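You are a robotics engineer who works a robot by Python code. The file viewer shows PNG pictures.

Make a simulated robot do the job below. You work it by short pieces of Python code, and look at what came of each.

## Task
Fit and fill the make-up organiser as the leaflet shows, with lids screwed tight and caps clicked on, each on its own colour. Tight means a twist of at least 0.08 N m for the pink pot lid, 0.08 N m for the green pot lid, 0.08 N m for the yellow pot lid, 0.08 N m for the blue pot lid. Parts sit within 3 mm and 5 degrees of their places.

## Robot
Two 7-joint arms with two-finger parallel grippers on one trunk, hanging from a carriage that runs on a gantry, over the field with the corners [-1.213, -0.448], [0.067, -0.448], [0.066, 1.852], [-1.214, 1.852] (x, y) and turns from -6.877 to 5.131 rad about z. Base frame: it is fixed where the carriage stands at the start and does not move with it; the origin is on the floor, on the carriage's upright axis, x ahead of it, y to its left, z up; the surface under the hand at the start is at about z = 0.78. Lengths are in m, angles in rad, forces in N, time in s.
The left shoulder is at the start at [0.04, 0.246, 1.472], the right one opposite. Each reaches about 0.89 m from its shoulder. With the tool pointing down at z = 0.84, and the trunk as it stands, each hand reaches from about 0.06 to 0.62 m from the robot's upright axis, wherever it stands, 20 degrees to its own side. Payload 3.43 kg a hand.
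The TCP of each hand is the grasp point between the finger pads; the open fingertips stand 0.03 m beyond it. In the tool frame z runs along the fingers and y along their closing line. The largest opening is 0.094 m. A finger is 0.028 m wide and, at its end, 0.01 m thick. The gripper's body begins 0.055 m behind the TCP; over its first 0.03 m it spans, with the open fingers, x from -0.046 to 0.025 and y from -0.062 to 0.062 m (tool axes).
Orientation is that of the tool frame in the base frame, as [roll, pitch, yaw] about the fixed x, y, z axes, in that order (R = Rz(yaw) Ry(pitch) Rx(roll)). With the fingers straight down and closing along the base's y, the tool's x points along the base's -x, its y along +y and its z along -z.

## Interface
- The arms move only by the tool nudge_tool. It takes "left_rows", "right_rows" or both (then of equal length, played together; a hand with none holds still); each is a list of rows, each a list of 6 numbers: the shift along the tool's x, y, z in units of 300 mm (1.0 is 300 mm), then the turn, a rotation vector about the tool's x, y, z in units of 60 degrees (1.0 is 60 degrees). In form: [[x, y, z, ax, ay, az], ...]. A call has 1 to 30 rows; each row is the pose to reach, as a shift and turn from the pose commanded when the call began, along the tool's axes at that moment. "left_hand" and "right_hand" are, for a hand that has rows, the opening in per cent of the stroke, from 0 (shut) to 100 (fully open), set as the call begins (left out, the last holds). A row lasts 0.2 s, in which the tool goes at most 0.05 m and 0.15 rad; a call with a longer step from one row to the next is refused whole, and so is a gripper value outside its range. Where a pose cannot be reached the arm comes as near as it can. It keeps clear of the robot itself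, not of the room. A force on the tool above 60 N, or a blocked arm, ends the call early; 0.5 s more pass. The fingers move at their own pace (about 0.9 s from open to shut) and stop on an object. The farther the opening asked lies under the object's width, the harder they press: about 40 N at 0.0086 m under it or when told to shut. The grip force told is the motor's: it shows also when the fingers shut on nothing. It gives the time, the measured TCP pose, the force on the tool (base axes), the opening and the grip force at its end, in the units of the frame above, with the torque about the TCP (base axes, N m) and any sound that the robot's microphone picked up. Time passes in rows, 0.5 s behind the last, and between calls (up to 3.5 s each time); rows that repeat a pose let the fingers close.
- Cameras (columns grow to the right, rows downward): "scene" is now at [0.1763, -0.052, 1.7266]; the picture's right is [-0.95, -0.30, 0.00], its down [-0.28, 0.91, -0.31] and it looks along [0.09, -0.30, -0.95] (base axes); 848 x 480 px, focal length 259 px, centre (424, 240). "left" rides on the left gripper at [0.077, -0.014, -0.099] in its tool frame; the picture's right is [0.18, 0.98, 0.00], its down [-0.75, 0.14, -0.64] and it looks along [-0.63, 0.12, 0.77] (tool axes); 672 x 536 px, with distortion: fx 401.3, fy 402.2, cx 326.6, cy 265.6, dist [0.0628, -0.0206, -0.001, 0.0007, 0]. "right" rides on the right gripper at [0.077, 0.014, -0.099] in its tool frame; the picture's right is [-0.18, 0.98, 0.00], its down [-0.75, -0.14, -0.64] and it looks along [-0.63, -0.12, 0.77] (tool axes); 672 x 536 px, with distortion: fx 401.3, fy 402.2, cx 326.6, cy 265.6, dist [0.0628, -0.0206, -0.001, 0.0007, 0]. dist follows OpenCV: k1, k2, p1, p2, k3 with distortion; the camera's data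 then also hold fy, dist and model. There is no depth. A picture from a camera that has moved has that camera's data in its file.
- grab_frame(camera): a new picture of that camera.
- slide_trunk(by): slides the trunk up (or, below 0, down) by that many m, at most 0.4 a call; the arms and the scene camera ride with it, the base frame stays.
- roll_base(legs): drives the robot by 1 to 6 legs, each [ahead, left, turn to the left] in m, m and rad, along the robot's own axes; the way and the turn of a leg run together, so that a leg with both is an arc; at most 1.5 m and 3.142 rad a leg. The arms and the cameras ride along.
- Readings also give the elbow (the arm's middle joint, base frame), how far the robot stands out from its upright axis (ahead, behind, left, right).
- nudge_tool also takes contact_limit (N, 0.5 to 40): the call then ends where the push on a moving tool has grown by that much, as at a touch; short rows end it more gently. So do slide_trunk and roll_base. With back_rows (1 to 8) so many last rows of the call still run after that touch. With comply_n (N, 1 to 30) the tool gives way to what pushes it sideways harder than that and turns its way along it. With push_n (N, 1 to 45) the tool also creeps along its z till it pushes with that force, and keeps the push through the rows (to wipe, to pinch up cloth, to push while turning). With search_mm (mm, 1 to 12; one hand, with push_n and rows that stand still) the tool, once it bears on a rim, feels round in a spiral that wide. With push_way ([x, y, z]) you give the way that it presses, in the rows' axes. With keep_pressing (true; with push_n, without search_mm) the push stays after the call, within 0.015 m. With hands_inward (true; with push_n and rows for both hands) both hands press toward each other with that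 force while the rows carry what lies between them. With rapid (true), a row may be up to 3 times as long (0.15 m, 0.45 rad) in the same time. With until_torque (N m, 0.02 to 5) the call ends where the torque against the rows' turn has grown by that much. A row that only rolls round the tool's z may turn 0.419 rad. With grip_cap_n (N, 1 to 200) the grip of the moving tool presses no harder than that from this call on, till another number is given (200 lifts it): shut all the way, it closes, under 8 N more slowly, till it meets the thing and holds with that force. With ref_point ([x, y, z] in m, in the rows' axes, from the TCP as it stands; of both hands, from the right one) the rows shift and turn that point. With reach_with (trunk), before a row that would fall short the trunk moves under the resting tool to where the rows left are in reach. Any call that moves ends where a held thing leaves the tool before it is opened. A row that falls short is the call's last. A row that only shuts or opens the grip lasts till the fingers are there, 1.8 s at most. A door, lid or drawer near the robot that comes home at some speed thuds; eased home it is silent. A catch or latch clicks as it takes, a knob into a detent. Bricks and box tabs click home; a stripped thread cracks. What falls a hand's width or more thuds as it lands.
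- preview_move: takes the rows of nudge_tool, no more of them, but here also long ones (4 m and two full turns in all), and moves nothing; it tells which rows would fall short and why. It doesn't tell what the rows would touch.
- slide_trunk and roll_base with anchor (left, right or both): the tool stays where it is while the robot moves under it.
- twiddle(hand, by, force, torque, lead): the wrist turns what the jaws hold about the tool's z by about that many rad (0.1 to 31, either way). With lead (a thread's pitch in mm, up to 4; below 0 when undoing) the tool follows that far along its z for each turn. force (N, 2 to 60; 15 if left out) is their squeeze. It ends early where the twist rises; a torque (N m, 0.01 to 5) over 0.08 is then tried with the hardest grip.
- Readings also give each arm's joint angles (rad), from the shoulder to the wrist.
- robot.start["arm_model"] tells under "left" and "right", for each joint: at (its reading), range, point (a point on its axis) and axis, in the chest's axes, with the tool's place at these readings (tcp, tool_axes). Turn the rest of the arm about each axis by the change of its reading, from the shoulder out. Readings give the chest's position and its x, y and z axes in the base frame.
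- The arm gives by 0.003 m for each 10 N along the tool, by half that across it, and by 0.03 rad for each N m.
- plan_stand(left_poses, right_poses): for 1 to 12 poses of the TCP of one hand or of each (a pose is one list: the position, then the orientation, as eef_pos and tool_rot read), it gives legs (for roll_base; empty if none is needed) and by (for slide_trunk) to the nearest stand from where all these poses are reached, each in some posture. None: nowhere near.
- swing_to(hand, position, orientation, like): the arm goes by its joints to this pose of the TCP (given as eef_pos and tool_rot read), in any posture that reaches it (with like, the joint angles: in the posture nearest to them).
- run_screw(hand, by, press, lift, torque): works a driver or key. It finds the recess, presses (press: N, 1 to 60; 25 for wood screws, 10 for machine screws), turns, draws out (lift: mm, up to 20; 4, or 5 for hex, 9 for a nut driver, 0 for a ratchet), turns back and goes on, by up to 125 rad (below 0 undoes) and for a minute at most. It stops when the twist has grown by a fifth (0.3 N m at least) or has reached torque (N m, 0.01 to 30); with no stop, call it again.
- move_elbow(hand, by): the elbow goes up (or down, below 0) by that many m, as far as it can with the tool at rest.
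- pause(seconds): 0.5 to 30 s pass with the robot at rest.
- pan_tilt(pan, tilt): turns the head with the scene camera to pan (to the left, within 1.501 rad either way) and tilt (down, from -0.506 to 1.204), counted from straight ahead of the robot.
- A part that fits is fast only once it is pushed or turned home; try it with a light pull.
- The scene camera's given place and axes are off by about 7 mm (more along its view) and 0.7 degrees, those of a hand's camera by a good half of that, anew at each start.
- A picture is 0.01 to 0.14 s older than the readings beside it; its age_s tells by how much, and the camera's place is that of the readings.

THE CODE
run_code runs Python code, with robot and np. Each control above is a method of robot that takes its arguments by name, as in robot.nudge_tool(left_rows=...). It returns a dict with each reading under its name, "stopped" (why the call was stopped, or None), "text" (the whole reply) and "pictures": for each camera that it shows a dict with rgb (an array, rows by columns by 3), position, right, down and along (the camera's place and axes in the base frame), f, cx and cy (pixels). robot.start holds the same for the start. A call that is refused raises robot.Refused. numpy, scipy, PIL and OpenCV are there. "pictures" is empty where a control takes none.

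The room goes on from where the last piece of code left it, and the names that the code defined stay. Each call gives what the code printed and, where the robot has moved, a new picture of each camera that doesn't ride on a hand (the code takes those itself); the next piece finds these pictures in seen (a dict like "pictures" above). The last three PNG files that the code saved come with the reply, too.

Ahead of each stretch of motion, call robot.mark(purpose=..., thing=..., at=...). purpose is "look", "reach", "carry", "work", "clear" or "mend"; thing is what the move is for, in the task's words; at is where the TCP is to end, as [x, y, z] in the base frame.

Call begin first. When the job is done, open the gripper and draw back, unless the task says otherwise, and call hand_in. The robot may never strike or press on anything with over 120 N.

Request:
begin()

```text
The code runs in /workdir/runs/start0.
t: 0.0
left_eef_pos: [0.391, -0.0226, 1.0824]
left_tool_rot: [3.141, 0.0, -3.141]
left_ft_force: [0.5, -0.1, 0.2]
left_moment: [0.0, -0.03, 0.01]
left_grip_width: 0.0942
left_finger_force: 0.1
left_joint angles: [0.171, -0.127, -0.646, 1.798, 0.007, -2.011, 0.649]
left_elbow: [0.1183, 0.1872, 1.1493]
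right_eef_pos: [0.3634, -0.5062, 1.0683]
right_tool_rot: [-3.141, 0.0, -3.141]
right_ft_force: [-0.1, -0.3, 0.1]
right_moment: [0.0, 0.01, 0.0]
right_grip_width: 0.0942
right_finger_force: 0.0
right_joint angles: [0.319, 1.347, -0.559, 1.738, -1.379, -0.248, 1.81]
right_elbow: [0.0918, -0.5727, 1.3955]
trunk travel left (down, up): [-0.625, 0.156]
robot x, y, heading: [0.0024, 0.0017, 0.0]
stands out: [0.445, 0.094, 0.31, 0.643]
chest position: [-0.0003, -0.0004, 1.4712]
chest axes: [[1.0, 0.0, 0.0], [0.0, 1.0, 0.0], [0.0, 0.0, 1.0]]
head pan, tilt: [-1.267, 1.251]
at 0 s; pictures: scene
```

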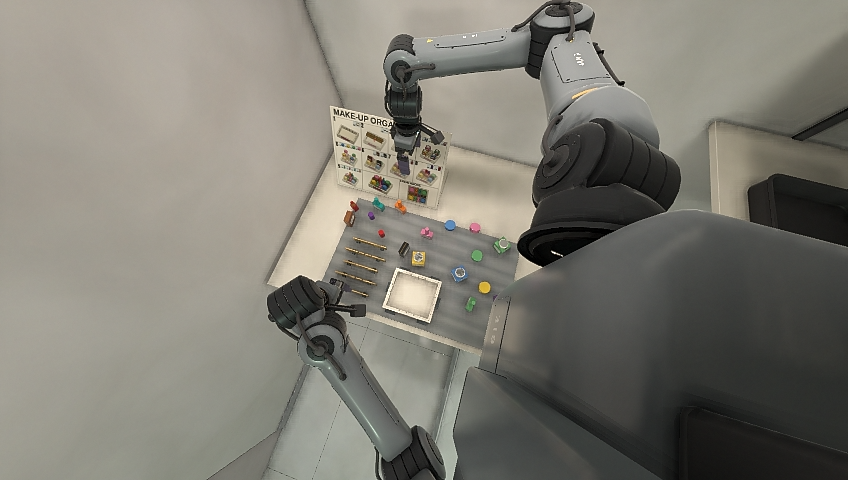

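```python
from PIL import Image
import cv2, json
print(robot.start.keys())
for k,v in robot.start.items():
    if k not in('pictures','text'): print(k,v)
def save(p,name,crop=None,s=1):
    im=Image.fromarray(p['rgb'] if isinstance(p,dict) else p)
    if crop: im=im.crop(crop)
    if s!=1: im=im.resize((int(im.width*s),int(im.height*s)),Image.BICUBIC)
    im.save(name)
P={}
for c in ['scene','left','right']:
    r=robot.grab_frame(camera=c)
    P[c]=r['pictures'][c]
    print({k:v for k,v in P[c].items() if k!='rgb'})
save(P['scene'],'a.png',(310,90,530,350),5)
save(P['left'],'b.png',None,1.5)
save(P['right'],'c.png',None,1.5)
```

```text
dict_keys(['stopped', 'text', 't', 'left_eef_pos', 'left_tool_rot', 'left_ft_force', 'left_moment', 'left_grip_width', 'left_finger_force', 'left_joint angles', 'left_elbow', 'right_eef_pos', 'right_tool_rot', 'right_ft_force', 'right_moment', 'right_grip_width', 'right_finger_force', 'right_joint angles', 'right_elbow', 'trunk travel left (down, up)', 'robot x, y, heading', 'stands out', 'chest position', 'chest axes', 'head pan, tilt', 'pictures', 'arm_model'])
stopped None
t 0.0
left_eef_pos [0.391, -0.0226, 1.0824]
left_tool_rot [3.141, 0.0, -3.141]
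left_ft_force [0.5, -0.1, 0.2]
left_moment [0.0, -0.03, 0.01]
left_grip_width 0.0942
left_finger_force 0.1
left_joint angles [0.171, -0.127, -0.646, 1.798, 0.007, -2.011, 0.649]
left_elbow [0.1183, 0.1872, 1.1493]
right_eef_pos [0.3634, -0.5062, 1.0683]
right_tool_rot [-3.141, 0.0, -3.141]
right_ft_force [-0.1, -0.3, 0.1]
right_moment [0.0, 0.01, 0.0]
right_grip_width 0.0942
right_finger_force 0.0
right_joint angles [0.319, 1.347, -0.559, 1.738, -1.379, -0.248, 1.81]
right_elbow [0.0918, -0.5727, 1.3955]
trunk travel left (down, up) [-0.625, 0.156]
robot x, y, heading [0.0024, 0.0017, 0.0]
stands out [0.445, 0.094, 0.31, 0.643]
chest position [-0.0003, -0.0004, 1.4712]
chest axes [[1.0, 0.0, 0.0], [0.0, 1.0, 0.0], [0.0, 0.0, 1.0]]
head pan, tilt [-1.267, 1.251]
arm_model {'left': {'at': [0.17139, -0.12706, -0.64507, 1.79786, 0.00663, -2.0101, 0.64961], 'range': [[-1.15192, 2.96706], [-0.40143, 2.56563], [-2.56563, 2.56563], [0.03491, 2.51327], [-1.46608, 1.46608], [-2.00713, 2.00713], [-3.00197, 3.00197]], 'point': [[0.04, 0.1732, 0.0], [0.04, 0.2462, 0.0], [0.0572, 0.2333, -0.0993], [0.1215, 0.1846, -0.3245], [0.3349, 0.0201, -0.2322], [0.3912, -0.0226, -0.1989], [0.3913, -0.0227, -0.2539]], 'axis': [[0.0, -1.0, 0.0], [0.9853, 0.0, 0.1706], [-0.1692, 0.1267, 0.9774], [-0.6097, -0.7926, -0.0028], [-0.3393, 0.2578, 0.9047], [-0.6049, -0.7963, 0.0], [-0.0007, 0.0006, 1.0]], 'slides': [False, False, False, False, False, False, False], 'tcp': [0.3914, -0.0227, -0.3889], 'tool_axes': [[-1.0, 0.0, -0.0007], [0.0, 1.0, -0.0006], [0.0007, -0.0006, -1.0]]}, 'right': {'at': [0.31974, 1.34792, -0.55833, 1.73765, -1.37881, -0.24766, 1.80903], 'range': [[-1.15192, 2.96706], [-0.40143, 2.56563], [-2.56563, 2.56563], [0.03491, 2.51327], [-1.46608, 1.46608], [-2.00713, 2.00713], [-3.00197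, 3.00197]], 'point': [[0.04, -0.1732, 0.0], [0.04, -0.2462, 0.0], [0.0471, -0.3453, -0.0213], [0.0938, -0.5729, -0.078], [0.3678, -0.5239, -0.1383], [0.3632, -0.5054, -0.2141], [0.3631, -0.5055, -0.2691]], 'axis': [[0.0, -1.0, 0.0], [-0.9493, 0.0, -0.3144], [0.0695, -0.9753, -0.2098], [0.2428, -0.1874, 0.9518], [0.2292, -0.9423, -0.244], [0.9716, 0.2366, -0.0009], [-0.0006, -0.0013, -1.0]], 'slides': [False, False, False, False, False, False, False], 'tcp': [0.3631, -0.5056, -0.4041], 'tool_axes': [[-1.0, -0.0005, 0.0006], [-0.0005, 1.0, -0.0013], [-0.0006, -0.0013, -1.0]]}}
{'position': array([ 0.1763, -0.052 ,  1.7266]), 'right': array([-0.9543, -0.2989,  0.    ]), 'down': array([-0.2838,  0.906 , -0.3141]), 'along': array([ 0.0939, -0.2997, -0.9494]), 'f': 258.8, 'cx': 424.0, 'cy': 240.0, 'age_s': 0.09}
{'position': array([ 0.3145, -0.0372,  1.1839]), 'right': array([-0.1844,  0.9828, -0.0032]), 'down': array([0.7529, 0.1433, 0.6423]), 'along': array([ 0.6317,  0.1161, -0.7665]), 'f': 401.3, 'cx': 326.6, 'cy': 265.6, 'fy': 402.2, 'dist': array([ 0.0628, -0.0206, -0.001 ,  0.0007,  0.    ]), 'model': 'radial', 'age_s': 0.09}
{'position': array([ 0.2862, -0.492 ,  1.1671]), 'right': array([ 1.833e-01,  9.831e-01, -6.000e-04]), 'down': array([ 0.7537, -0.1401,  0.642 ]), 'along': array([ 0.6311, -0.1181, -0.7666]), 'f': 401.3, 'cx': 326.6, 'cy': 265.6, 'fy': 402.2, 'dist': array([ 0.0628, -0.0206, -0.001 ,  0.0007,  0.    ]), 'model': 'radial', 'age_s': 0.094}
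at 0 s; pictures: a.png, b.png, c.png
```

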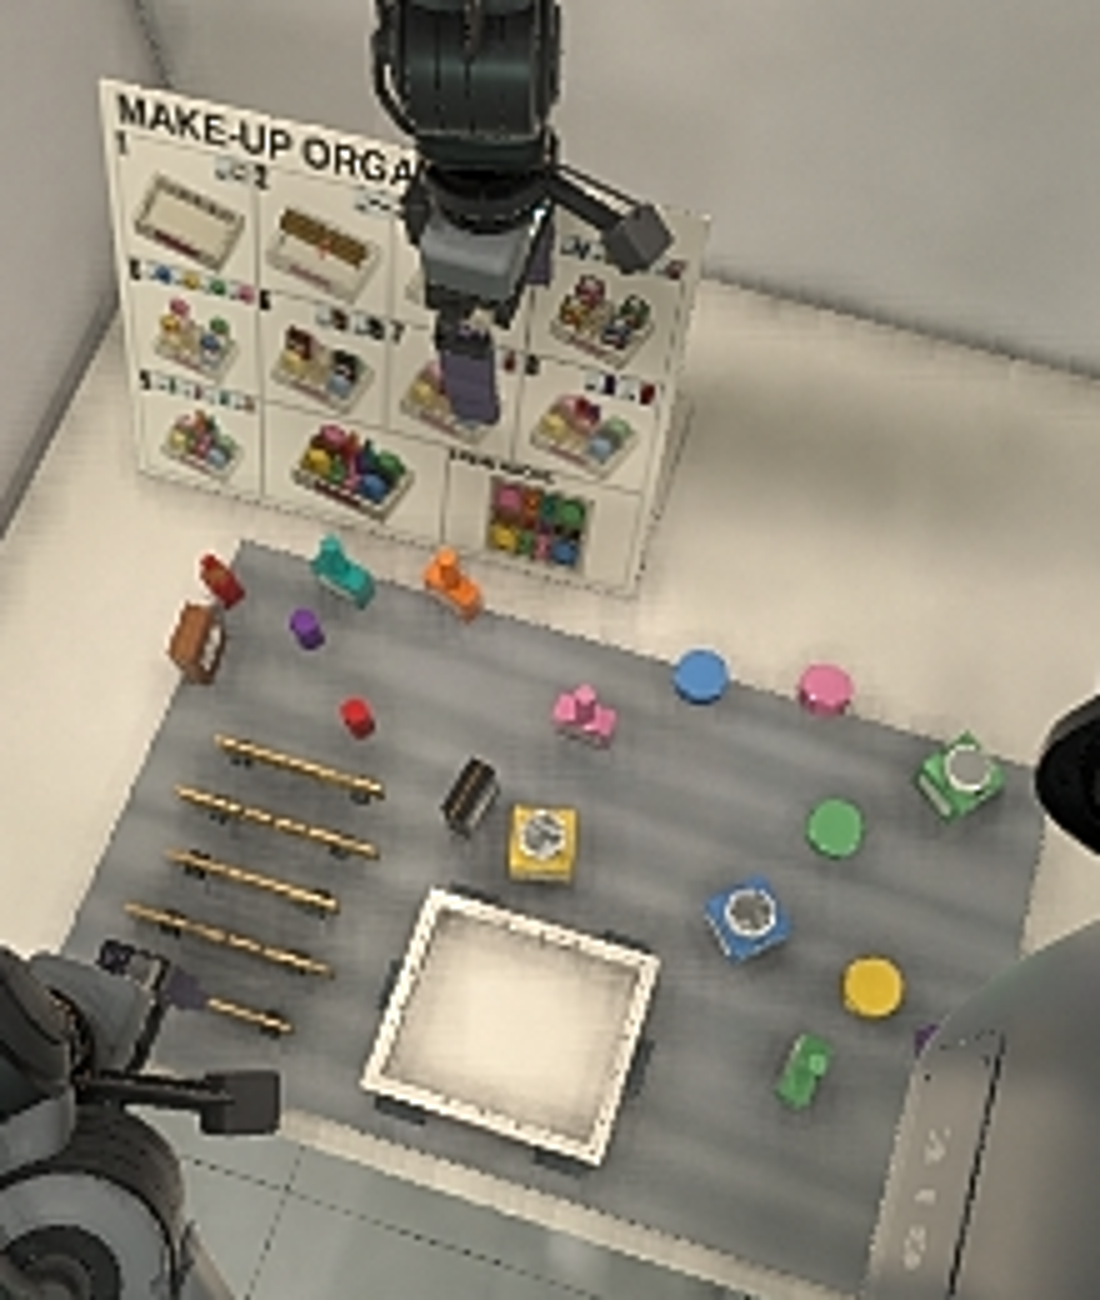

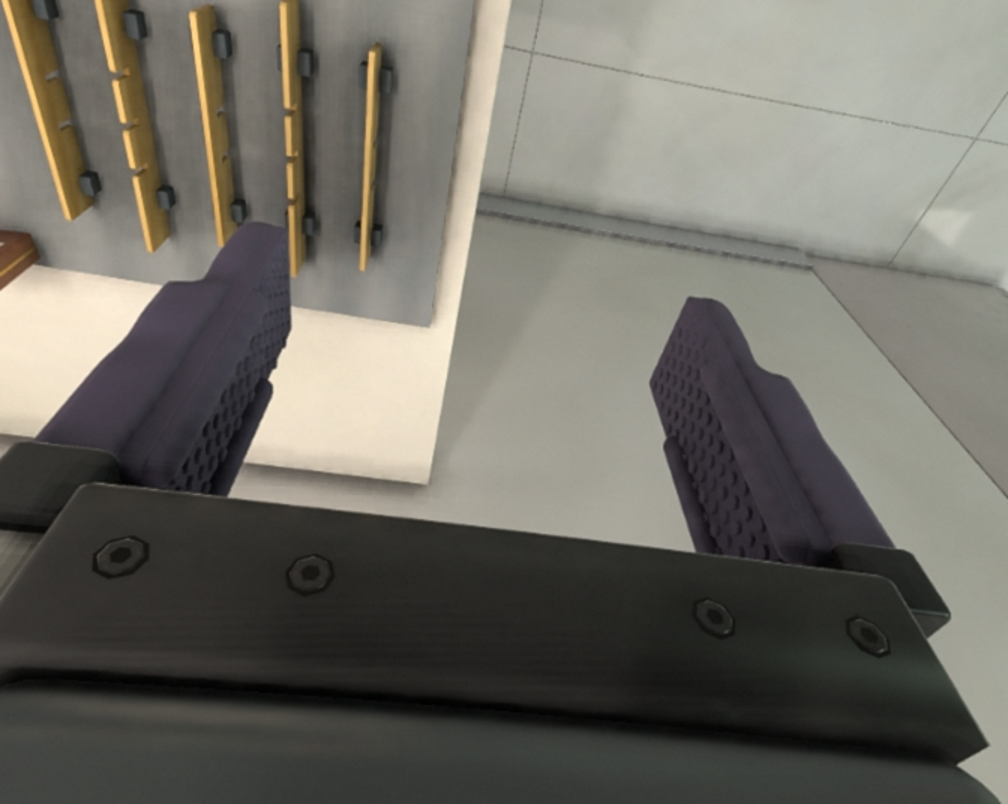

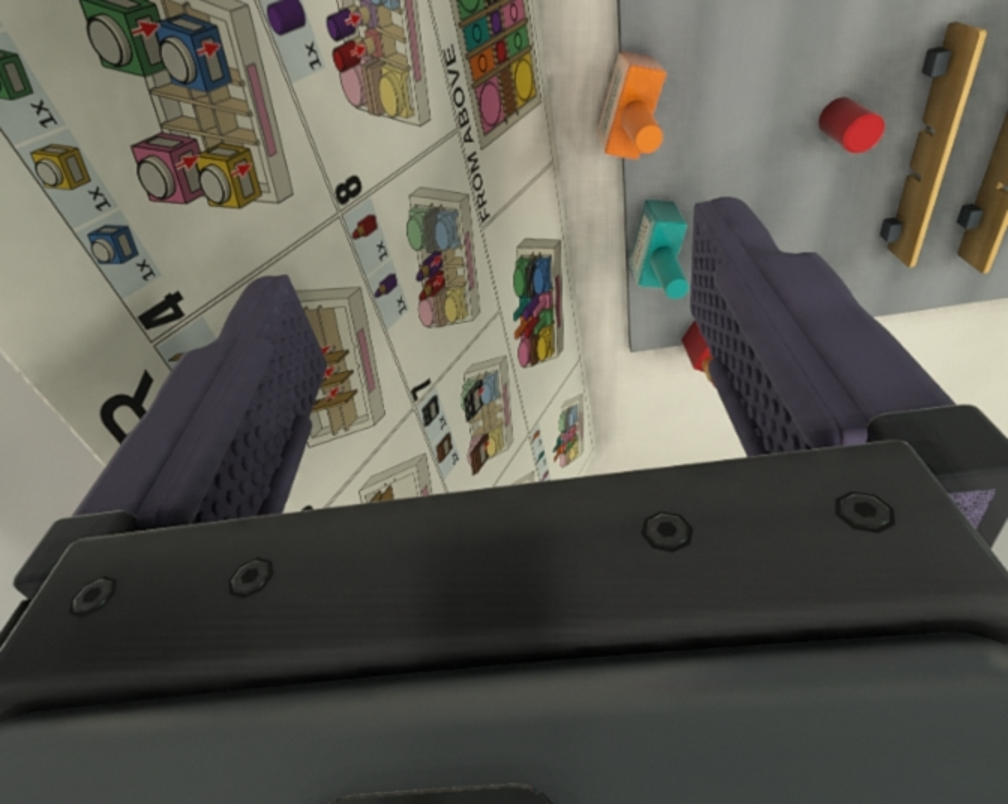

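```python
from scipy.spatial.transform import Rotation as Rot
def ray(p,u,v):
    if 'dist' in p:
        K=np.array([[p['f'],0,p['cx']],[0,p['fy'],p['cy']],[0,0,1]])
        x,y=cv2.undistortPoints(np.array([[[u,v]]],float),K,np.array(p['dist']))[0,0]
    else: x,y=(u-p['cx'])/p['f'],(v-p['cy'])/p['f']
    d=np.array(p['along'])+x*np.array(p['right'])+y*np.array(p['down'])
    return d/np.linalg.norm(d)
def hit(p,u,v,z):
    d=ray(p,u,v);o=np.array(p['position']);return o+d*(z-o[2])/d[2]
def proj(p,X):
    X=np.atleast_2d(X)-np.array(p['position'])
    c=np.stack([X@p['right'],X@p['down'],X@p['along']],1)
    x=c[:,0]/c[:,2];y=c[:,1]/c[:,2]
    if 'dist' in p:
        k1,k2,p1,p2,k3=p['dist'];r2=x*x+y*y;k=1+k1*r2+k2*r2*r2+k3*r2**3
        x,y=x*k+2*p1*x*y+p2*(r2+2*x*x),y*k+p1*(r2+2*y*y)+2*p2*x*y
    return np.stack([p['cx']+p['f']*x,p['cy']+p.get('fy',p['f'])*y],1)
np.set_printoptions(precision=4,suppress=True,linewidth=160)
S=P['scene']
def s5(u,v,z=0.78): return hit(S,310+u/5,90+v/5,z)
for n,(u,v,z) in dict(mat1=(243,540,.78),mat2=(1040,768,.78),tray1=(437,887,.82),tray2=(660,955,.82),tray3=(600,1165,.82),tray4=(362,1085,.82),leafL=(140,475,.78),leafR=(635,595,.78),
  bluelid=(700,676,.79),pinklid=(826,685,.79),greenpot=(965,770,.82),ylid=(872,985,.79),purple=(930,1040,.8),brown=(195,640,.81),div1=(300,765,.81),div5=(240,1010,.81),edge=(400,1160,.78)).items(): print(n,s5(u,v,z))
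def ortho(p,z,x0,x1,y0,y1,res=0.001):
    # view from +y side: picture right = -x, picture up = -y
    xs=np.arange(x1,x0,-res);ys=np.arange(y0,y1,res)
    XX,YY=np.meshgrid(xs,ys)
    uv=proj(p,np.stack([XX.ravel(),YY.ravel(),np.full(XX.size,z)],1)).astype(np.float32)
    return cv2.remap(p['rgb'],uv[:,0].reshape(XX.shape),uv[:,1].reshape(XX.shape),cv2.INTER_CUBIC)
save(ortho(S,0.78,-0.3,0.8,-0.9,0.1),'a.png')
```

```text
mat1 [ 0.5778 -0.4431  0.78  ]
mat2 [-0.0784 -0.4447  0.78  ]
tray1 [ 0.3257 -0.2117  0.82  ]
tray2 [ 0.1605 -0.2126  0.82  ]
tray3 [ 0.1597 -0.0659  0.82  ]
tray4 [ 0.3292 -0.067   0.82  ]
leafL [ 0.6818 -0.4734  0.78  ]
leafR [ 0.2593 -0.4914  0.78  ]
bluelid [ 0.1906 -0.4357  0.79  ]
pinklid [ 0.0954 -0.4576  0.79  ]
greenpot [-0.0154 -0.4101  0.82  ]
ylid [ 0.0085 -0.2427  0.79  ]
purple [-0.0374 -0.2154  0.8   ]
brown [ 0.5683 -0.3402  0.81  ]
div1 [ 0.455  -0.2702  0.81  ]
div5 [ 0.43   -0.0895  0.81  ]
edge [ 0.293 -0.028  0.78 ]
at 0 s; pictures: a.png
```

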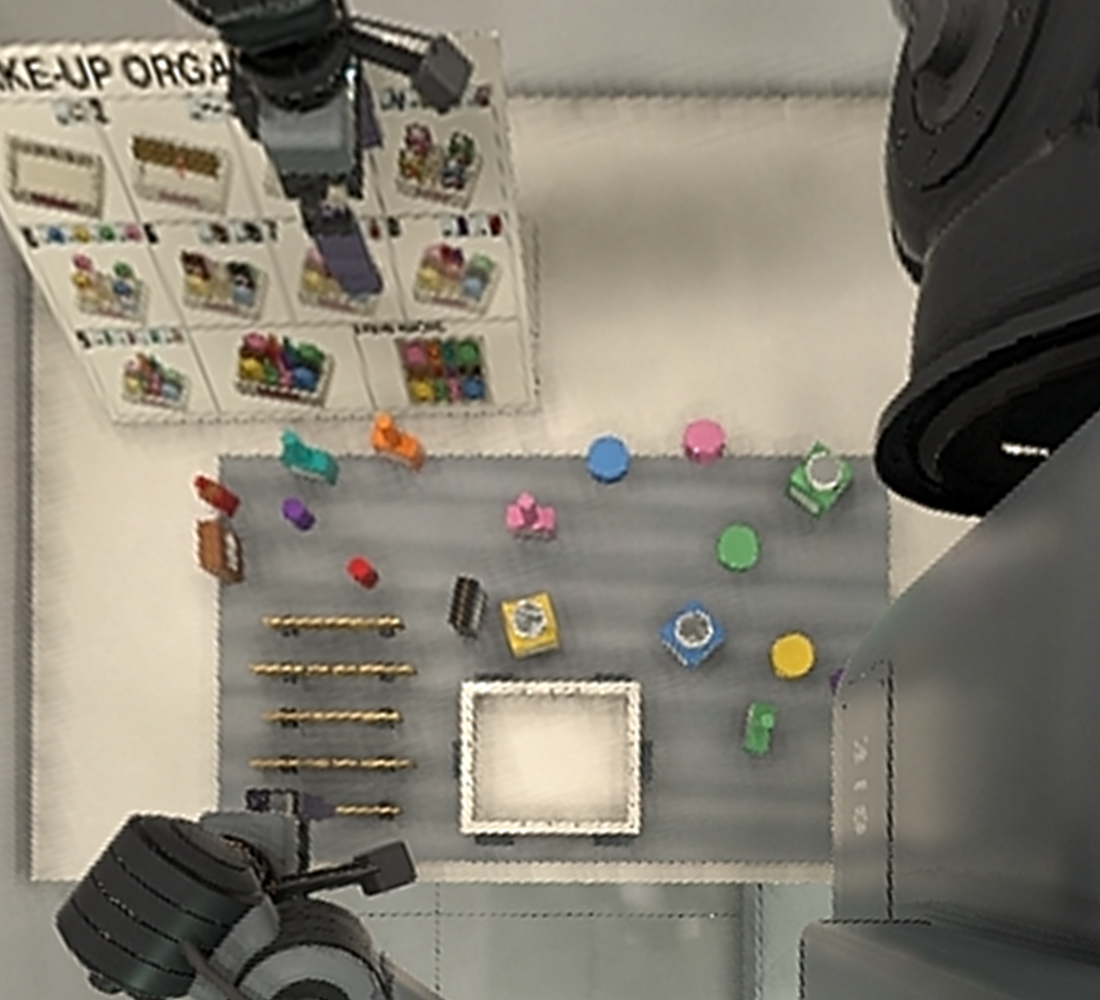

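```python
import time
o=np.array(S['position'])
for (u,v,x) in [(100,82,0.682),(708,215,0.259)]:
    d=ray(S,310+u/5,90+v/5); print(o+d*(x-o[0])/d[0])
print(robot.start['text'])
print([m for m in dir(robot) if not m.startswith('_')])
```

```text
[ 0.682  -0.6196  1.0484]
[ 0.259  -0.5855  1.1074]
t: 0.0
left_eef_pos: [0.391, -0.0226, 1.0824]
left_tool_rot: [3.141, 0.0, -3.141]
left_ft_force: [0.5, -0.1, 0.2]
left_moment: [0.0, -0.03, 0.01]
left_grip_width: 0.0942
left_finger_force: 0.1
left_joint angles: [0.171, -0.127, -0.646, 1.798, 0.007, -2.011, 0.649]
left_elbow: [0.1183, 0.1872, 1.1493]
right_eef_pos: [0.3634, -0.5062, 1.0683]
right_tool_rot: [-3.141, 0.0, -3.141]
right_ft_force: [-0.1, -0.3, 0.1]
right_moment: [0.0, 0.01, 0.0]
right_grip_width: 0.0942
right_finger_force: 0.0
right_joint angles: [0.319, 1.347, -0.559, 1.738, -1.379, -0.248, 1.81]
right_elbow: [0.0918, -0.5727, 1.3955]
trunk travel left (down, up): [-0.625, 0.156]
robot x, y, heading: [0.0024, 0.0017, 0.0]
stands out: [0.445, 0.094, 0.31, 0.643]
chest position: [-0.0003, -0.0004, 1.4712]
chest axes: [[1.0, 0.0, 0.0], [0.0, 1.0, 0.0], [0.0, 0.0, 1.0]]
head pan, tilt: [-1.267, 1.251]
['Refused', 'start']
at 0 s; pictures: none, as the robot has not moved
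```

```python
def planeview(p,O,ex,ey,w,h,res):
    a=np.arange(0,w,res);b=np.arange(0,h,res);A,B=np.meshgrid(a,b)
    X=np.array(O)+A.reshape(-1,1)*np.array(ex)+B.reshape(-1,1)*np.array(ey)
    uv=proj(p,X).astype(np.float32)
    z=(X-np.array(p['position']))@p['along']; uv[z<0.01]=-100
    return cv2.remap(p['rgb'],uv[:,0].reshape(A.shape),uv[:,1].reshape(A.shape),cv2.INTER_CUBIC)
BL=np.array([0.682,-0.4734,0.78]);BR=np.array([0.2593,-0.4914,0.78])
ex=(BR-BL)/np.linalg.norm(BR-BL)
n=np.cross(ex,[0,0,1]); print(n)
up=np.array([0,0,1])*np.cos(0.37)-np.sign(n[1])*n*np.sin(0.37)
O=BL+up*0.33
save(planeview(P['right'],O,ex,-up,0.44,0.35,0.0003),'a.png')
save(planeview(S,O,ex,-up,0.44,0.35,0.0004),'b.png')
```

```text
[-0.0425  0.9991  0.    ]
at 0 s; pictures: a.png, b.png
```

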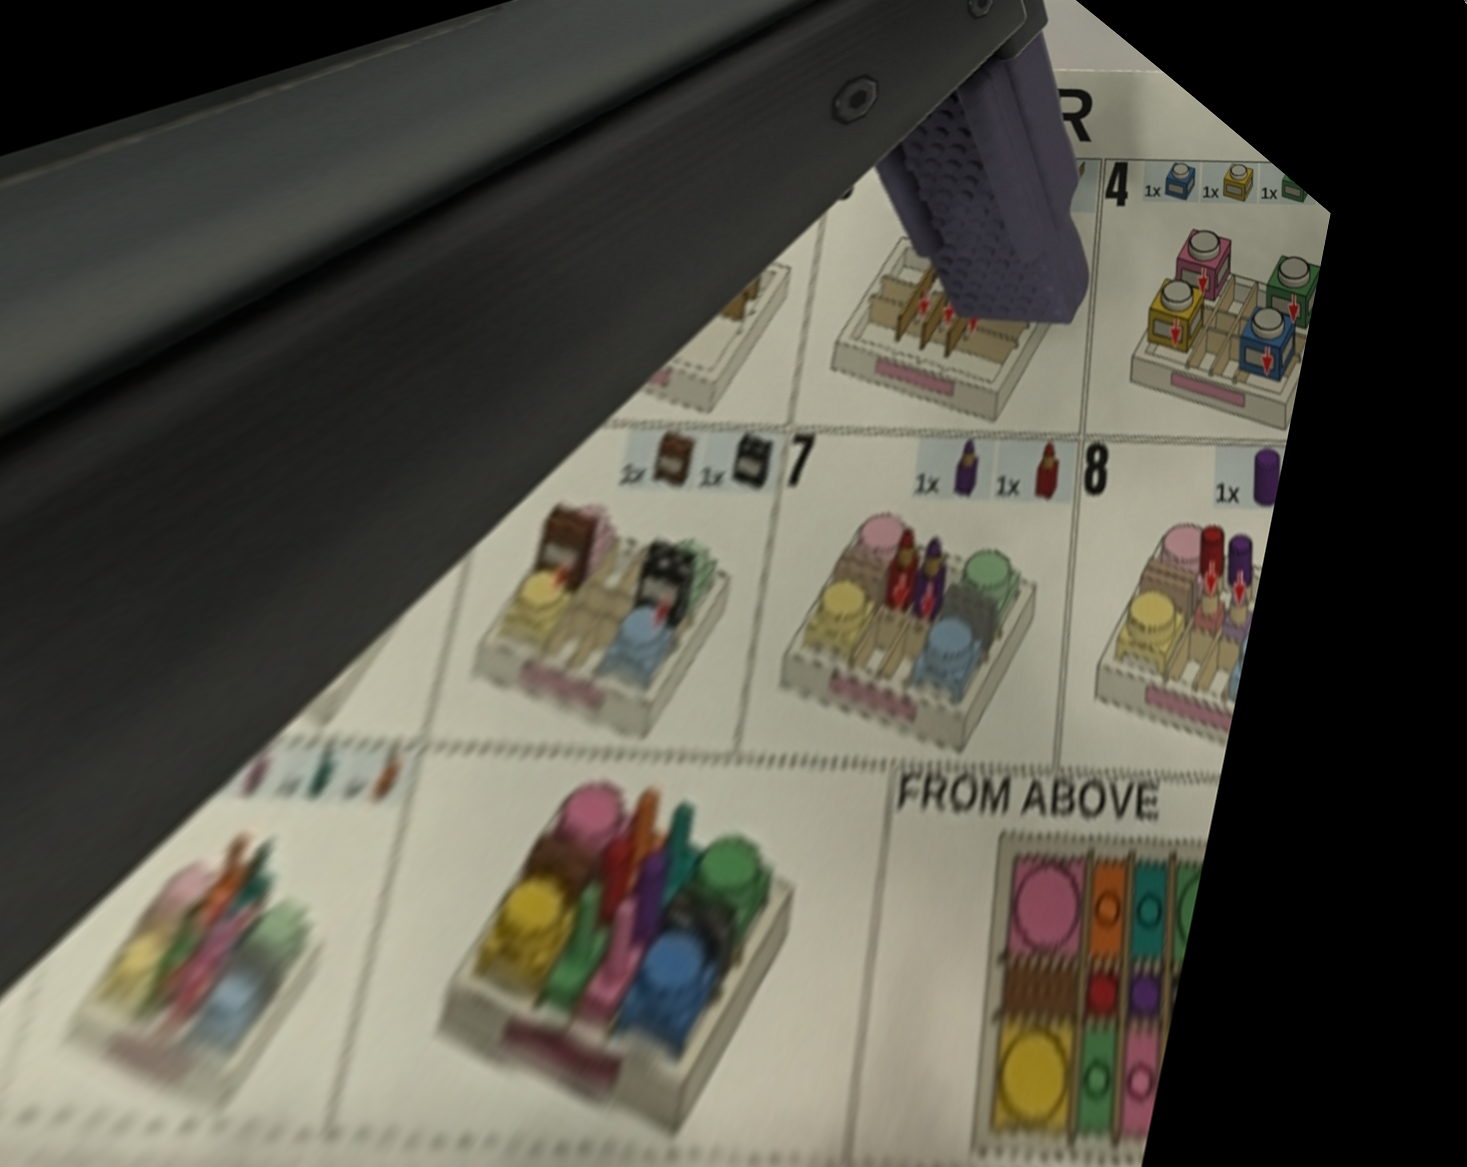

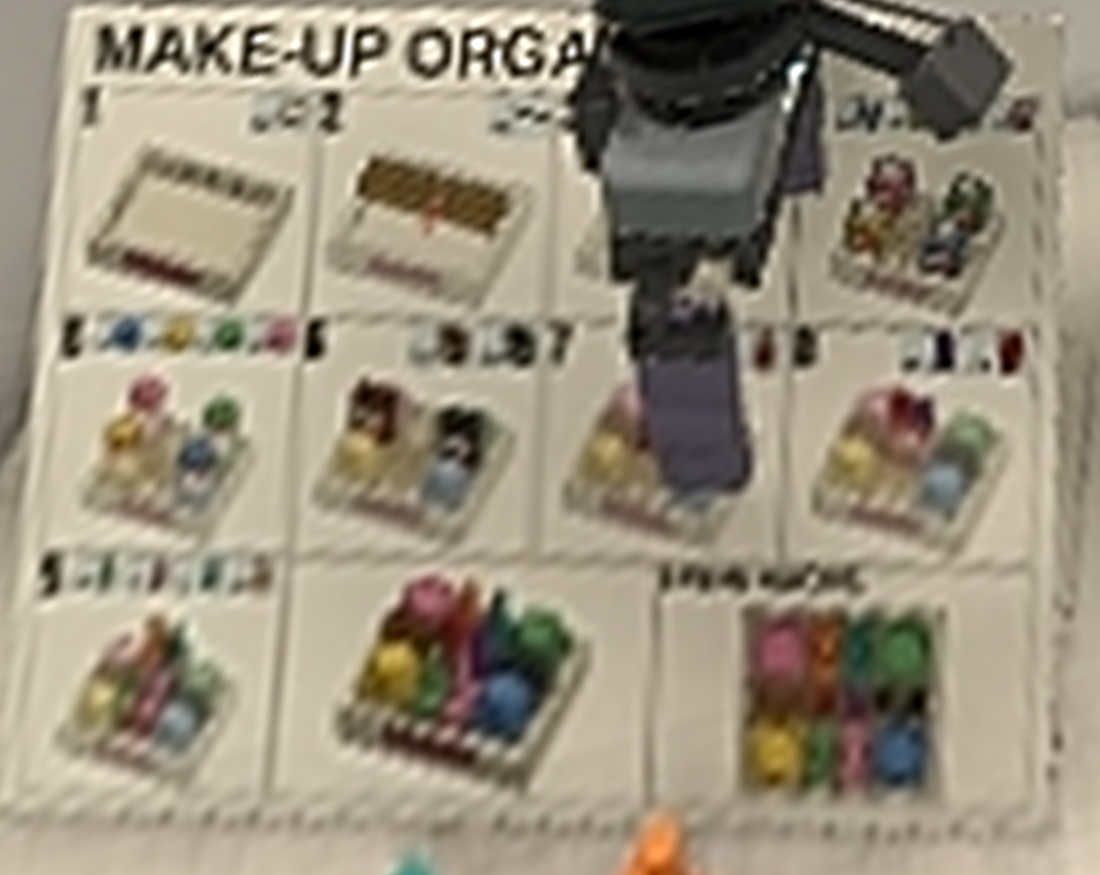

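```python
from scipy.optimize import least_squares
AM=robot.start['arm_model']
def fk(hand,q,full=False):
    m=AM[hand];R=np.eye(3);t=np.zeros(3);pts=[];axs=[]
    for i in range(7):
        a=np.array(m['axis'][i]);a=a/np.linalg.norm(a);p=np.array(m['point'][i])
        pts.append(R@p+t);axs.append(R@a)
        th=q[i]-m['at'][i];K=np.array([[0,-a[2],a[1]],[a[2],0,-a[0]],[-a[1],a[0],0]])
        Ri=np.eye(3)+np.sin(th)*K+(1-np.cos(th))*K@K
        t=R@(p-Ri@p)+t;R=R@Ri
    T=R@np.array(m['tcp'])+t;RR=R@np.array(m['tool_axes']).T
    return (T,RR,np.array(pts),np.array(axs)) if full else (T,RR)
def Rz(a): return Rot.from_euler('z',a).as_matrix()
def down(psi):
    # tool pointing down; psi = azimuth of tool x (side of the hand camera)
    x=np.array([np.cos(psi),np.sin(psi),0]);z=np.array([0,0,-1.]);return np.stack([x,np.cross(z,x),z],1)
def ik(hand,p,R,stand,q0,iters=80):
    x,y,h,zc=stand;Rc=Rz(h);pc=Rc.T@(np.array(p)-[x,y,zc]);Rt=Rc.T@R
    rg=np.array(AM[hand]['range']);q=np.array(q0,float);mid=rg.mean(1);hw=(rg[:,1]-rg[:,0])/2
    for it in range(iters):
        T,RR,pts,axs=fk(hand,q,True)
        e=np.r_[pc-T,0.3*Rot.from_matrix(Rt@RR.T).as_rotvec()]
        J=np.vstack([np.cross(axs,T-pts).T,0.3*axs.T])
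        Ji=J.T@np.linalg.inv(J@J.T+1e-4*np.eye(6))
        g=-((q-mid)/hw)**5*0.3*(it<iters-15)
        dq=Ji@e+(np.eye(7)-Ji@J)@g
        dq*=min(1,0.3/np.abs(dq).max()) if np.abs(dq).max()>0 else 1
        q=np.clip(q+dq,rg[:,0],rg[:,1])
    return q,np.linalg.norm(e),np.min(np.minimum(q-rg[:,0],rg[:,1]-q))
for h in['left','right']: print(fk(h,[0]*7))
pts=dict(tray=(.245,-.14),trayFR=(.19,-.09),div5=(.45,-.09),div1=(.46,-.27),brown=(.57,-.34),redl=(.57,-.39),orange=(.40,-.45),bluelid=(.19,-.44),pinklid=(.095,-.46),gpot=(-.015,-.41),purl=(-.04,-.21),ppot=(-.07,-.1),ppot2=(-.09,-.32))
for stand in [(0.06,0.12,-np.pi/2,1.40),(0.06,0.2,-np.pi/2,1.33),(0.06,0.12,-np.pi/2-0.25,1.38),(0.06,0.12,-np.pi/2+0.2,1.38)]:
  print(stand)
  for hand,q0 in(('left',[0.3,0.3,-0.3,1.5,0,-1.5,0]),('right',[0.3,0.3,-0.3,1.5,0,-1.5,0])):
    o=[]
    for n,(x,y) in pts.items():
        q,e,mg=ik(hand,(x,y,0.82),down(np.pi/2),stand,q0)
        q2,e2,mg2=ik(hand,(x,y,0.95),down(np.pi/2),stand,q)
        o.append(f"{n}:{min(mg,mg2):.2f}" if max(e,e2)<1e-3 else f"{n}:X")
    print('  ',hand,' '.join(o))
```

```text
(array([ 0.0402,  0.2463, -0.89  ]), array([[-1.    ,  0.    ,  0.0002],
       [ 0.    ,  1.    ,  0.    ],
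       [-0.0002,  0.    , -1.    ]]))
(array([ 0.0401, -0.246 , -0.89  ]), array([[-1.    ,  0.0001,  0.0001],
       [ 0.0001,  1.    ,  0.    ],
       [-0.0001,  0.    , -1.    ]]))
(0.06, 0.12, -1.5707963267948966, 1.4)
   left tray:0.19 trayFR:0.18 div5:0.17 div1:0.13 brown:0.21 redl:0.26 orange:0.26 bluelid:0.26 pinklid:0.17 gpot:X purl:0.16 ppot:0.14 ppot2:0.00
   right tray:0.14 trayFR:0.14 div5:X div1:X brown:X redl:X orange:X bluelid:X pinklid:X gpot:0.24 purl:0.12 ppot:0.20 ppot2:0.13
(0.06, 0.2, -1.5707963267948966, 1.33)
   left tray:X trayFR:X div5:X div1:X brown:0.13 redl:0.24 orange:0.26 bluelid:0.25 pinklid:X gpot:X purl:0.03 ppot:X ppot2:X
   right tray:0.06 trayFR:X div5:X div1:X brown:X redl:X orange:X bluelid:X pinklid:X gpot:0.20 purl:X ppot:X ppot2:0.01
(0.06, 0.12, -1.8207963267948966, 1.38)
   left tray:0.06 trayFR:0.02 div5:X div1:0.06 brown:0.12 redl:0.16 orange:0.14 bluelid:0.12 pinklid:0.18 gpot:0.19 purl:0.07 ppot:0.07 ppot2:0.17
   right tray:0.03 trayFR:0.11 div5:X div1:X brown:X redl:X orange:X bluelid:X pinklid:X gpot:0.09 purl:0.07 ppot:0.09 ppot2:0.12
(0.06, 0.12, -1.3707963267948966, 1.38)
   left tray:0.09 trayFR:0.11 div5:0.09 div1:0.09 brown:0.21 redl:0.30 orange:0.32 bluelid:0.16 pinklid:X gpot:X purl:0.14 ppot:0.10 ppot2:X
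   right tray:0.11 trayFR:0.07 div5:X div1:X brown:X redl:X orange:X bluelid:0.08 pinklid:0.24 gpot:0.12 purl:0.08 ppot:0.06 ppot2:0.06
at 0 s; pictures: none, as the robot has not moved
```

```python
import itertools
res=[]
t0=time.time()
for y0,h,zc in itertools.product([0.02,0.08,0.14],[-np.pi/2-0.15,-np.pi/2,-np.pi/2+0.15],[1.42,1.47,1.52]):
  stand=(0.06,y0,h,zc);line=[]
  for hand in('left','right'):
    o=[]
    for n,(x,y) in pts.items():
        if hand=='right' and x>0.3: continue
        q,e,mg=ik(hand,(x,y,0.82),down(np.pi/2),stand,[0.3,0.3,-0.3,1.5,0,-1.5,0],45)
        q2,e2,mg2=ik(hand,(x,y,0.93),down(np.pi/2),stand,q,35)
        o.append(f"{min(mg,mg2):.2f}"[1:] if max(e,e2)<1e-3 else " X ")
    line.append(' '.join(o))
  print(np.round(stand,2),' | '.join(line))
print(list(pts),time.time()-t0)
```

```text
[ 0.06  0.02 -1.72  1.42] .12 .14 .07 .11 .24 .25 .25 .24 .27 .25 .23 .23 .21 | .16 .24  X  .04 .28 .27 .22 .24
[ 0.06  0.02 -1.72  1.47] .28 .30 .20 .10 .38 .40 .38 .38 .35 .25 .37 .37 .18 | .10 .32  X   X  .29 .41 .36 .38
[ 0.06  0.02 -1.72  1.52] .43 .46 .28 .28 .51 .57 .48 .43 .33 .17 .33 .31 .09 |  X  .24  X   X  .24 .54 .52 .45
[ 0.06  0.02 -1.57  1.42] .17 .17 .13 .24 .24 .27 .26 .26 .28 .17 .24 .24 .12 | .21 .24  X  .19 .26 .30 .18 .24
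[ 0.06  0.02 -1.57  1.47] .32 .32 .26 .20 .39 .42 .40 .37 .27 .13 .32 .34 .07 | .16 .35  X  .12 .36 .44 .33 .39
[ 0.06  0.02 -1.57  1.52] .48 .48 .39 .34 .55 .59 .50 .38  X   X  .27 .27  X  | .06 .28  X   X  .35 .57 .49 .48
[ 0.06  0.02 -1.42  1.42] .22 .21  X  .24 .26 .30 .29 .29 .18 .06 .25 .24 .02 | .26 .23 .15 .27 .24 .29 .15 .26
[ 0.06  0.02 -1.42  1.47] .37 .35  X  .29 .41 .45 .43 .31 .11  X  .27 .31  X  | .21 .37 .00 .27 .38 .43 .30 .41
[ 0.06  0.02 -1.42  1.52] .53 .51 .41 .40 .58 .18 .37 .25  X   X  .20 .23  X  | .13 .31  X   X  .41 .58 .46 .47
[ 0.06  0.08 -1.72  1.42] .19 .18  X  .24 .26 .29 .28 .28 .31 .22 .24 .24 .16 | .09 .25  X   X  .22 .24 .30 .25
[ 0.06  0.08 -1.72  1.47] .34 .33 .26 .23 .40 .45 .42 .39 .32 .17 .32 .34 .12 | .03 .26  X   X  .18 .38 .44 .38
[ 0.06  0.08 -1.72  1.52] .51 .49 .39 .36 .58 .33 .51 .41  X   X  .29 .29  X  |  X  .19  X   X   X  .47 .59 .39
[ 0.06  0.08 -1.57  1.42] .25 .23  X  .24 .28 .32 .32 .31 .23 .09 .25 .24 .05 | .16 .24  X   X  .30 .26 .24 .24
[ 0.06  0.08 -1.57  1.47] .40 .37  X  .31 .43 .48 .47 .35  X   X  .26 .30  X  | .11 .31  X   X  .31 .40 .38 .38
[ 0.06  0.08 -1.57  1.52] .56 .53 .36 .41 .52  X   X   X   X   X  .20 .23  X  |  X  .24  X   X  .22 .50 .54 .43
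[ 0.06  0.08 -1.42  1.42] .32 .28 .13 .24 .31 .37 .37 .25  X   X  .22 .25  X  | .22 .24  X  .24 .27 .28 .19 .24
[ 0.06  0.08 -1.42  1.47] .45 .42 .08 .37 .47  X   X  .16  X   X  .18 .25  X  | .18 .35  X   X  .37 .42 .34 .38
[ 0.06  0.08 -1.42  1.52] .58 .58 .34 .46  X   X   X   X   X   X  .10 .17  X  | .10 .29  X   X  .38 .52 .50 .44
[ 0.06  0.14 -1.72  1.42] .29 .25  X  .24 .30 .36 .35 .34 .29 .13 .26 .24 .10 | .01 .23  X   X   X  .24 .27 .29
[ 0.06  0.14 -1.72  1.47] .43 .39  X  .35 .46 .28 .39 .40  X   X  .27 .30  X  |  X  .19  X   X   X  .38 .42 .33
[ 0.06  0.14 -1.72  1.52] .49 .55 .29 .44  X   X   X   X   X   X  .23 .25  X  |  X  .10  X   X   X  .39 .55 .29
[ 0.06  0.14 -1.57  1.42] .29 .32 .12 .24 .34 .41 .42 .32  X   X  .22 .25  X  | .10 .25  X   X  .27 .24 .31 .26
[ 0.06  0.14 -1.57  1.47] .43 .46 .08 .38 .49  X   X   X   X   X  .19 .24  X  | .04 .25  X   X   X  .38 .45 .37
[ 0.06  0.14 -1.57  1.52] .52 .59 .30 .48  X   X   X   X   X   X  .10 .18  X  |  X  .19  X   X   X  .44 .57 .40
[ 0.06  0.14 -1.42  1.42] .26 .28 .26 .26 .39  X   X   X   X   X  .13 .22  X  | .18 .24  X   X  .32 .25 .27 .24
[ 0.06  0.14 -1.42  1.47] .40 .42 .20 .40  X   X   X   X   X   X  .08 .18  X  | .14 .31  X   X  .36 .39 .41 .38
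[ 0.06  0.14 -1.42  1.52] .52 .56 .36 .51  X   X   X   X   X   X   X  .09  X  | .03 .26  X   X   X  .47 .56 .43
['tray', 'trayFR', 'div5', 'div1', 'brown', 'redl', 'orange', 'bluelid', 'pinklid', 'gpot', 'purl', 'ppot', 'ppot2'] 35.97257041931152
at 0 s; pictures: none, as the robot has not moved
```

```python
import pickle
r=robot.grab_frame(camera='left'); print(r.keys()); print(r['text'])
ST=dict(robot.start); LOG=[]; PICS=[]
def upd(r):
    for k,v in r.items():
        if k!='pictures': ST[k]=v
    LOG.append({k:v for k,v in r.items() if k!='pictures'})
    return r
def pose(h='left'):
    return np.array(ST[h+'_eef_pos'],float),Rot.from_euler('xyz',ST[h+'_tool_rot']).as_matrix()
def rv(R): return Rot.from_matrix(R).as_rotvec()
def RV(v): return Rot.from_rotvec(v).as_matrix()
def rel(p0,R0,p,R): return list(R0.T@(np.array(p)-p0)/0.3)+list(rv(R0.T@R)/(np.pi/3))
def lin(p0,R0,p1,R1,ds=0.04,da=0.13,nmin=1):
    w=rv(R0.T@R1);n=int(max(nmin,np.ceil(np.linalg.norm(p1-p0)/ds),np.ceil(np.linalg.norm(w)/da)))
    return [(p0+(p1-p0)*i/n,R0@RV(w*i/n)) for i in range(1,n+1)]
def rows_of(poses,h='left',base=None):
    p0,R0=base if base is not None else pose(h)
    return [[float(x) for x in rel(p0,R0,p,R)] for p,R in poses]
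def snap(c='left',tag=''):
    p=robot.grab_frame(camera=c)['pictures'][c]
    p['cam']=c;p['tag']=tag
    if c!='scene': p['tcp'],p['R']=pose(c);p['grip']=ST[c+'_grip_width']
    PICS.append(p);p['id']=len(PICS)-1
    Image.fromarray(p['rgb']).save(f"/tmp/p{p['id']}.png")
    return p
def show(r,h='left'):
    p,R=pose(h)
    print('t',ST['t'],'stop',r.get('stopped'),'p',p,'psi %.2f'%np.degrees(np.arctan2(R[1,0],R[0,0])),'z',R[:,2],'F',ST[h+'_ft_force'],'M',ST[h+'_moment'],'w',ST[h+'_grip_width'],'gf',ST[h+'_finger_force'],'q',ST[h+'_joint angles'])
    known=('t:','left_','right_','trunk travel','robot x','stands out','chest','head pan')
    ex=[l for l in r['text'].split('\n') if l and not l.startswith(known)]
    if ex: print('   >>',ex)
for c in P:
    P[c]['cam']=c;P[c]['tag']='start';P[c]['id']=len(PICS);PICS.append(P[c])
    if c!='scene': P[c]['tcp'],P[c]['R']=pose(c);P[c]['grip']=0.0942
def tilt(psi,t):
    # fingers swung away from the camera side by t
    return down(psi)@RV([0,-t,0])
Rl=tilt(np.radians(100),0.5); print(Rl)
pl=np.array([0.44,-0.35,1.09])
path=lin(*pose('right'),pl,Rl)
print(robot.preview_move(right_rows=rows_of(path,'right'))['text'])
cam=pl+Rl@[0.077,0.014,-0.099]; print(cam)
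fake=dict(P['right']);fake.update(position=cam,right=Rl@P['right']['R'].T@P['right']['right'],down=Rl@P['right']['R'].T@P['right']['down'],along=Rl@P['right']['R'].T@P['right']['along'])
print(proj(fake,[BL,BR,BL+up*0.28,BR+up*0.28]))
print(hit(S,712,122,0.78),hit(S,750,185,0.9))
```

```text
dict_keys(['stopped', 'text', 'taken', 'pictures'])
taken
[[-0.1524  0.9848  0.0833]
 [ 0.8643  0.1736 -0.4721]
 [-0.4794  0.     -0.8776]]
right hand would fall short: row 7, 8, 9, 10, 11, 12 (row 7: joint 5, 7 at its end (1 is at the shoulder); short by 0.008 m and 0.07 rad; another posture of the arm reaches the last pose; with reach_with the robot looks for a place from which the rows are in reach)
[ 0.4338 -0.2343  1.14  ]
[[569.5404 -35.4568]
 [ 89.0651  10.0062]
 [596.7879 283.3675]
 [121.1689 327.8497]]
[-0.8084 -1.2795  0.78  ] [-0.805  -0.8656  0.9   ]
at 0 s; pictures: scene
```

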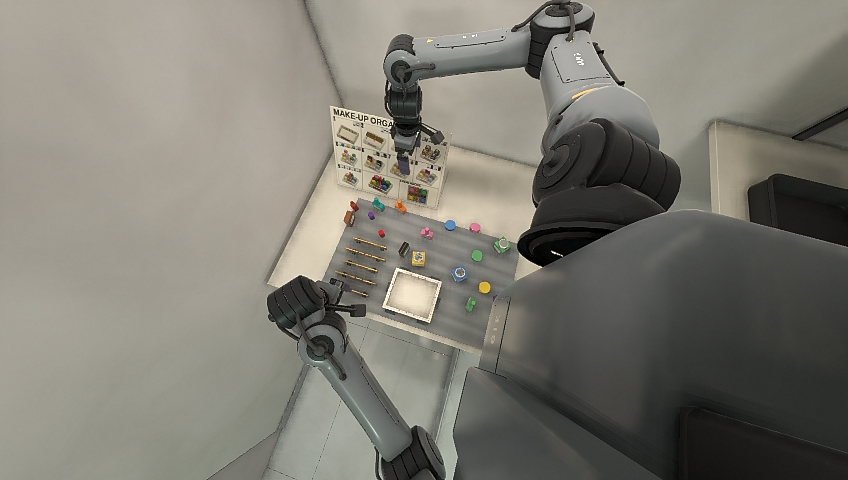

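```python
def fakecam(h,p,R):
    f=dict(P[h]);R0=P[h]['R'];off=[0.077,0.014 if h=='right' else -0.014,-0.099]
    f.update(position=p+R@off,right=R@R0.T@P[h]['right'],down=R@R0.T@P[h]['down'],along=R@R0.T@P[h]['along']);return f
for pl,psi,t in [((0.40,-0.35,1.12),115,0.33),((0.36,-0.36,1.13),125,0.33),((0.34,-0.38,1.13),135,0.33),((0.38,-0.36,1.12),120,0.25),((0.33,-0.36,1.13),130,0.36)]:
    pl=np.array(pl);Rl=tilt(np.radians(psi),t)
    path=lin(*pose('right'),pl,Rl)
    print(pl,psi,t,robot.preview_move(right_rows=rows_of(path,'right'))['text'])
    print(proj(fakecam('right',pl,Rl),[BL,BR,BL+up*0.28,BR+up*0.28]).round().tolist())
```

```text
[ 0.4  -0.35  1.12] 115 0.33 right hand would fall short: row 7, 8, 9, 10 (row 7: joint 5, 7 at its end (1 is at the shoulder); short by 0.012 m and 0.087 rad; another posture of the arm reaches the last pose; with reach_with the robot looks for a place from which the rows are in reach)
[[517.0, 88.0], [119.0, 14.0], [533.0, 333.0], [82.0, 319.0]]
[ 0.36 -0.36  1.13] 125 0.33 right hand would fall short: row 6, 7, 8 (row 6: joint 5, 7 at its end (1 is at the shoulder); short by 0.009 m and 0.052 rad; another posture of the arm reaches the last pose; with reach_with the robot looks for a place from which the rows are in reach)
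[[502.0, 116.0], [139.0, -21.0], [503.0, 339.0], [77.0, 290.0]]
[ 0.34 -0.38  1.13] 135 0.33 right hand would fall short: row 6, 7 (row 6: joint 5, 7 at its end (1 is at the shoulder); short by 0.006 m and 0.035 rad; another posture of the arm reaches the last pose; with reach_with the robot looks for a place from which the rows are in reach)
[[480.0, 138.0], [144.0, -66.0], [467.0, 349.0], [47.0, 263.0]]
[ 0.38 -0.36  1.12] 120 0.25 right hand would fall short: row 7, 8, 9 (row 7: joint 5, 7 at its end (1 is at the shoulder); short by 0.015 m and 0.105 rad; another posture of the arm reaches the last pose; with reach_with the robot looks for a place from which the rows are in reach)
[[515.0, 131.0], [143.0, 27.0], [531.0, 366.0], [77.0, 325.0]]
[ 0.33 -0.36  1.13] 130 0.36 right hand would fall short: row 6, 7, 8 (row 6: joint 5, 7 at its end (1 is at the shoulder); short by 0.005 m and 0.017 rad; another posture of the arm reaches the last pose; with reach_with the robot looks for a place from which the rows are in reach)
[[495.0, 127.0], [157.0, -33.0], [487.0, 339.0], [91.0, 282.0]]
at 0 s; pictures: scene
```

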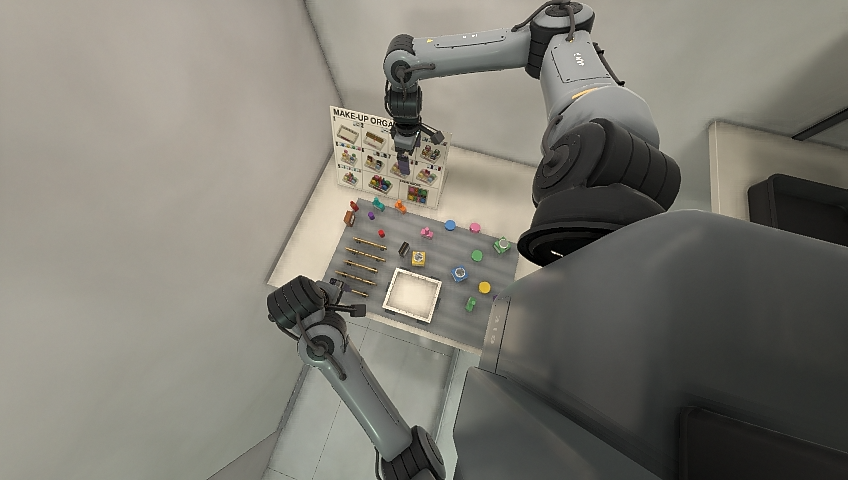

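```python
stand0=(0,0,0,1.4712)
q0=np.array(ST['right_joint angles'])
for pl,psi,t in [((0.42,-0.34,1.08),110,0.40),((0.40,-0.35,1.08),115,0.40),((0.34,-0.38,1.08),135,0.40)]:
  for seed in ([0.3,0.4,-0.3,1.7,0,-1.5,1.5],q0):
    q,e,mg=ik('right',pl,tilt(np.radians(psi),t),stand0,seed,120)
    print(pl,psi,q,round(e,4),round(mg,2))
    if e<1e-3:
        print(np.array([fk('right',q0+(q-q0)*s)[0]+[0,0,1.4712] for s in np.linspace(0,1,6)]).round(3).tolist())
  print(proj(fakecam('right',np.array(pl),tilt(np.radians(psi),t)),[BL,BR,BL+up*0.28,BR+up*0.28]).round().tolist())
```

```text
(0.42, -0.34, 1.08) 110 [-0.0174  0.4581 -0.225   2.0536  0.1364 -1.8928  1.3587] 0.0 0.11
[[0.363, -0.505, 1.066], [0.454, -0.441, 1.048], [0.511, -0.394, 1.065], [0.523, -0.374, 1.087], [0.488, -0.365, 1.092], [0.42, -0.34, 1.08]]
(0.42, -0.34, 1.08) 110 [ 1.2213  0.8652 -1.6001  1.9419 -1.4661 -0.6925  3.002 ] 0.2666 0.0
[[530.0, 72.0], [94.0, 36.0], [550.0, 344.0], [80.0, 360.0]]
(0.4, -0.35, 1.08) 115 [-0.1151  0.458  -0.1577  2.1268  0.1343 -1.8469  1.2527] 0.0 0.16
[[0.363, -0.505, 1.066], [0.45, -0.435, 1.047], [0.503, -0.385, 1.063], [0.511, -0.366, 1.086], [0.473, -0.365, 1.092], [0.4, -0.35, 1.08]]
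(0.4, -0.35, 1.08) 115 [ 1.2247  0.9503 -1.6313  2.0297 -1.4661 -0.6999  3.002 ] 0.2424 0.0
[[529.0, 84.0], [95.0, 11.0], [540.0, 348.0], [69.0, 352.0]]
(0.34, -0.38, 1.08) 135 [-0.4126  0.2916  0.108   2.3153  0.2018 -1.6433  0.6458] 0.0 0.2
[[0.363, -0.505, 1.066], [0.444, -0.403, 1.043], [0.488, -0.337, 1.064], [0.488, -0.329, 1.091], [0.437, -0.358, 1.096], [0.34, -0.38, 1.08]]
(0.34, -0.38, 1.08) 135 [ 0.8549  1.2633 -1.3017  2.2563 -1.4409 -0.816   3.002 ] 0.0957 0.0
[[488.0, 141.0], [116.0, -71.0], [472.0, 367.0], [22.0, 320.0]]
at 0 s; pictures: none, as the robot has not moved
```

```python
def eul(R): return [float(x) for x in Rot.from_matrix(R).as_euler('xyz')]
pl=np.array([0.40,-0.34,1.095]);Rl=tilt(np.radians(113),0.38)
q,e,mg=ik('right',pl,Rl,stand0,[0.,0.45,-0.2,2.1,0.1,-1.8,1.3],120);print(q,e,mg)
print(proj(fakecam('right',pl,Rl),[BL,BR,BL+up*0.28,BR+up*0.28]).round().tolist())
robot.mark(purpose='look',thing='leaflet',at=pl.tolist())
r=upd(robot.swing_to(hand='right',position=pl.tolist(),orientation=eul(Rl),like=q.tolist()));show(r,'right');show(r)
p=snap('right','leaflet');print(p['position'],p['tcp']+p['R']@[0.077,0.014,-0.099])
save(p,'a.png',None,1.5)
save(planeview(p,O,ex,-up,0.44,0.35,0.0003),'b.png')
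```

```text
[-0.0803  0.4435 -0.1672  2.1482  0.1364 -1.9191  1.2774] 1.6819250723535963e-15 0.08804476726042543
[[528.0, 83.0], [113.0, 27.0], [544.0, 340.0], [90.0, 343.0]]
t 2.8 stop None p [ 0.3999 -0.3395  1.0955] psi 113.10 z [ 0.1437 -0.3409 -0.929 ] F [-0.8, 0.4, 0.2] M [0.0, 0.01, -0.01] w 0.0942 gf 0.0 q [-0.08, 0.438, -0.162, 2.147, 0.126, -1.918, 1.279]
t 2.8 stop None p [ 0.391  -0.0227  1.0825] psi -179.97 z [-0.      0.0006 -1.    ] F [0.2, 0.3, 0.1] M [0.0, -0.03, -0.03] w 0.0942 gf 0.1 q [0.171, -0.127, -0.646, 1.798, 0.007, -2.011, 0.649]
[ 0.3703 -0.2346  1.1579] [ 0.3705 -0.2345  1.159 ]
at 3 s; pictures: scene, p3.png, a.png, b.png
```

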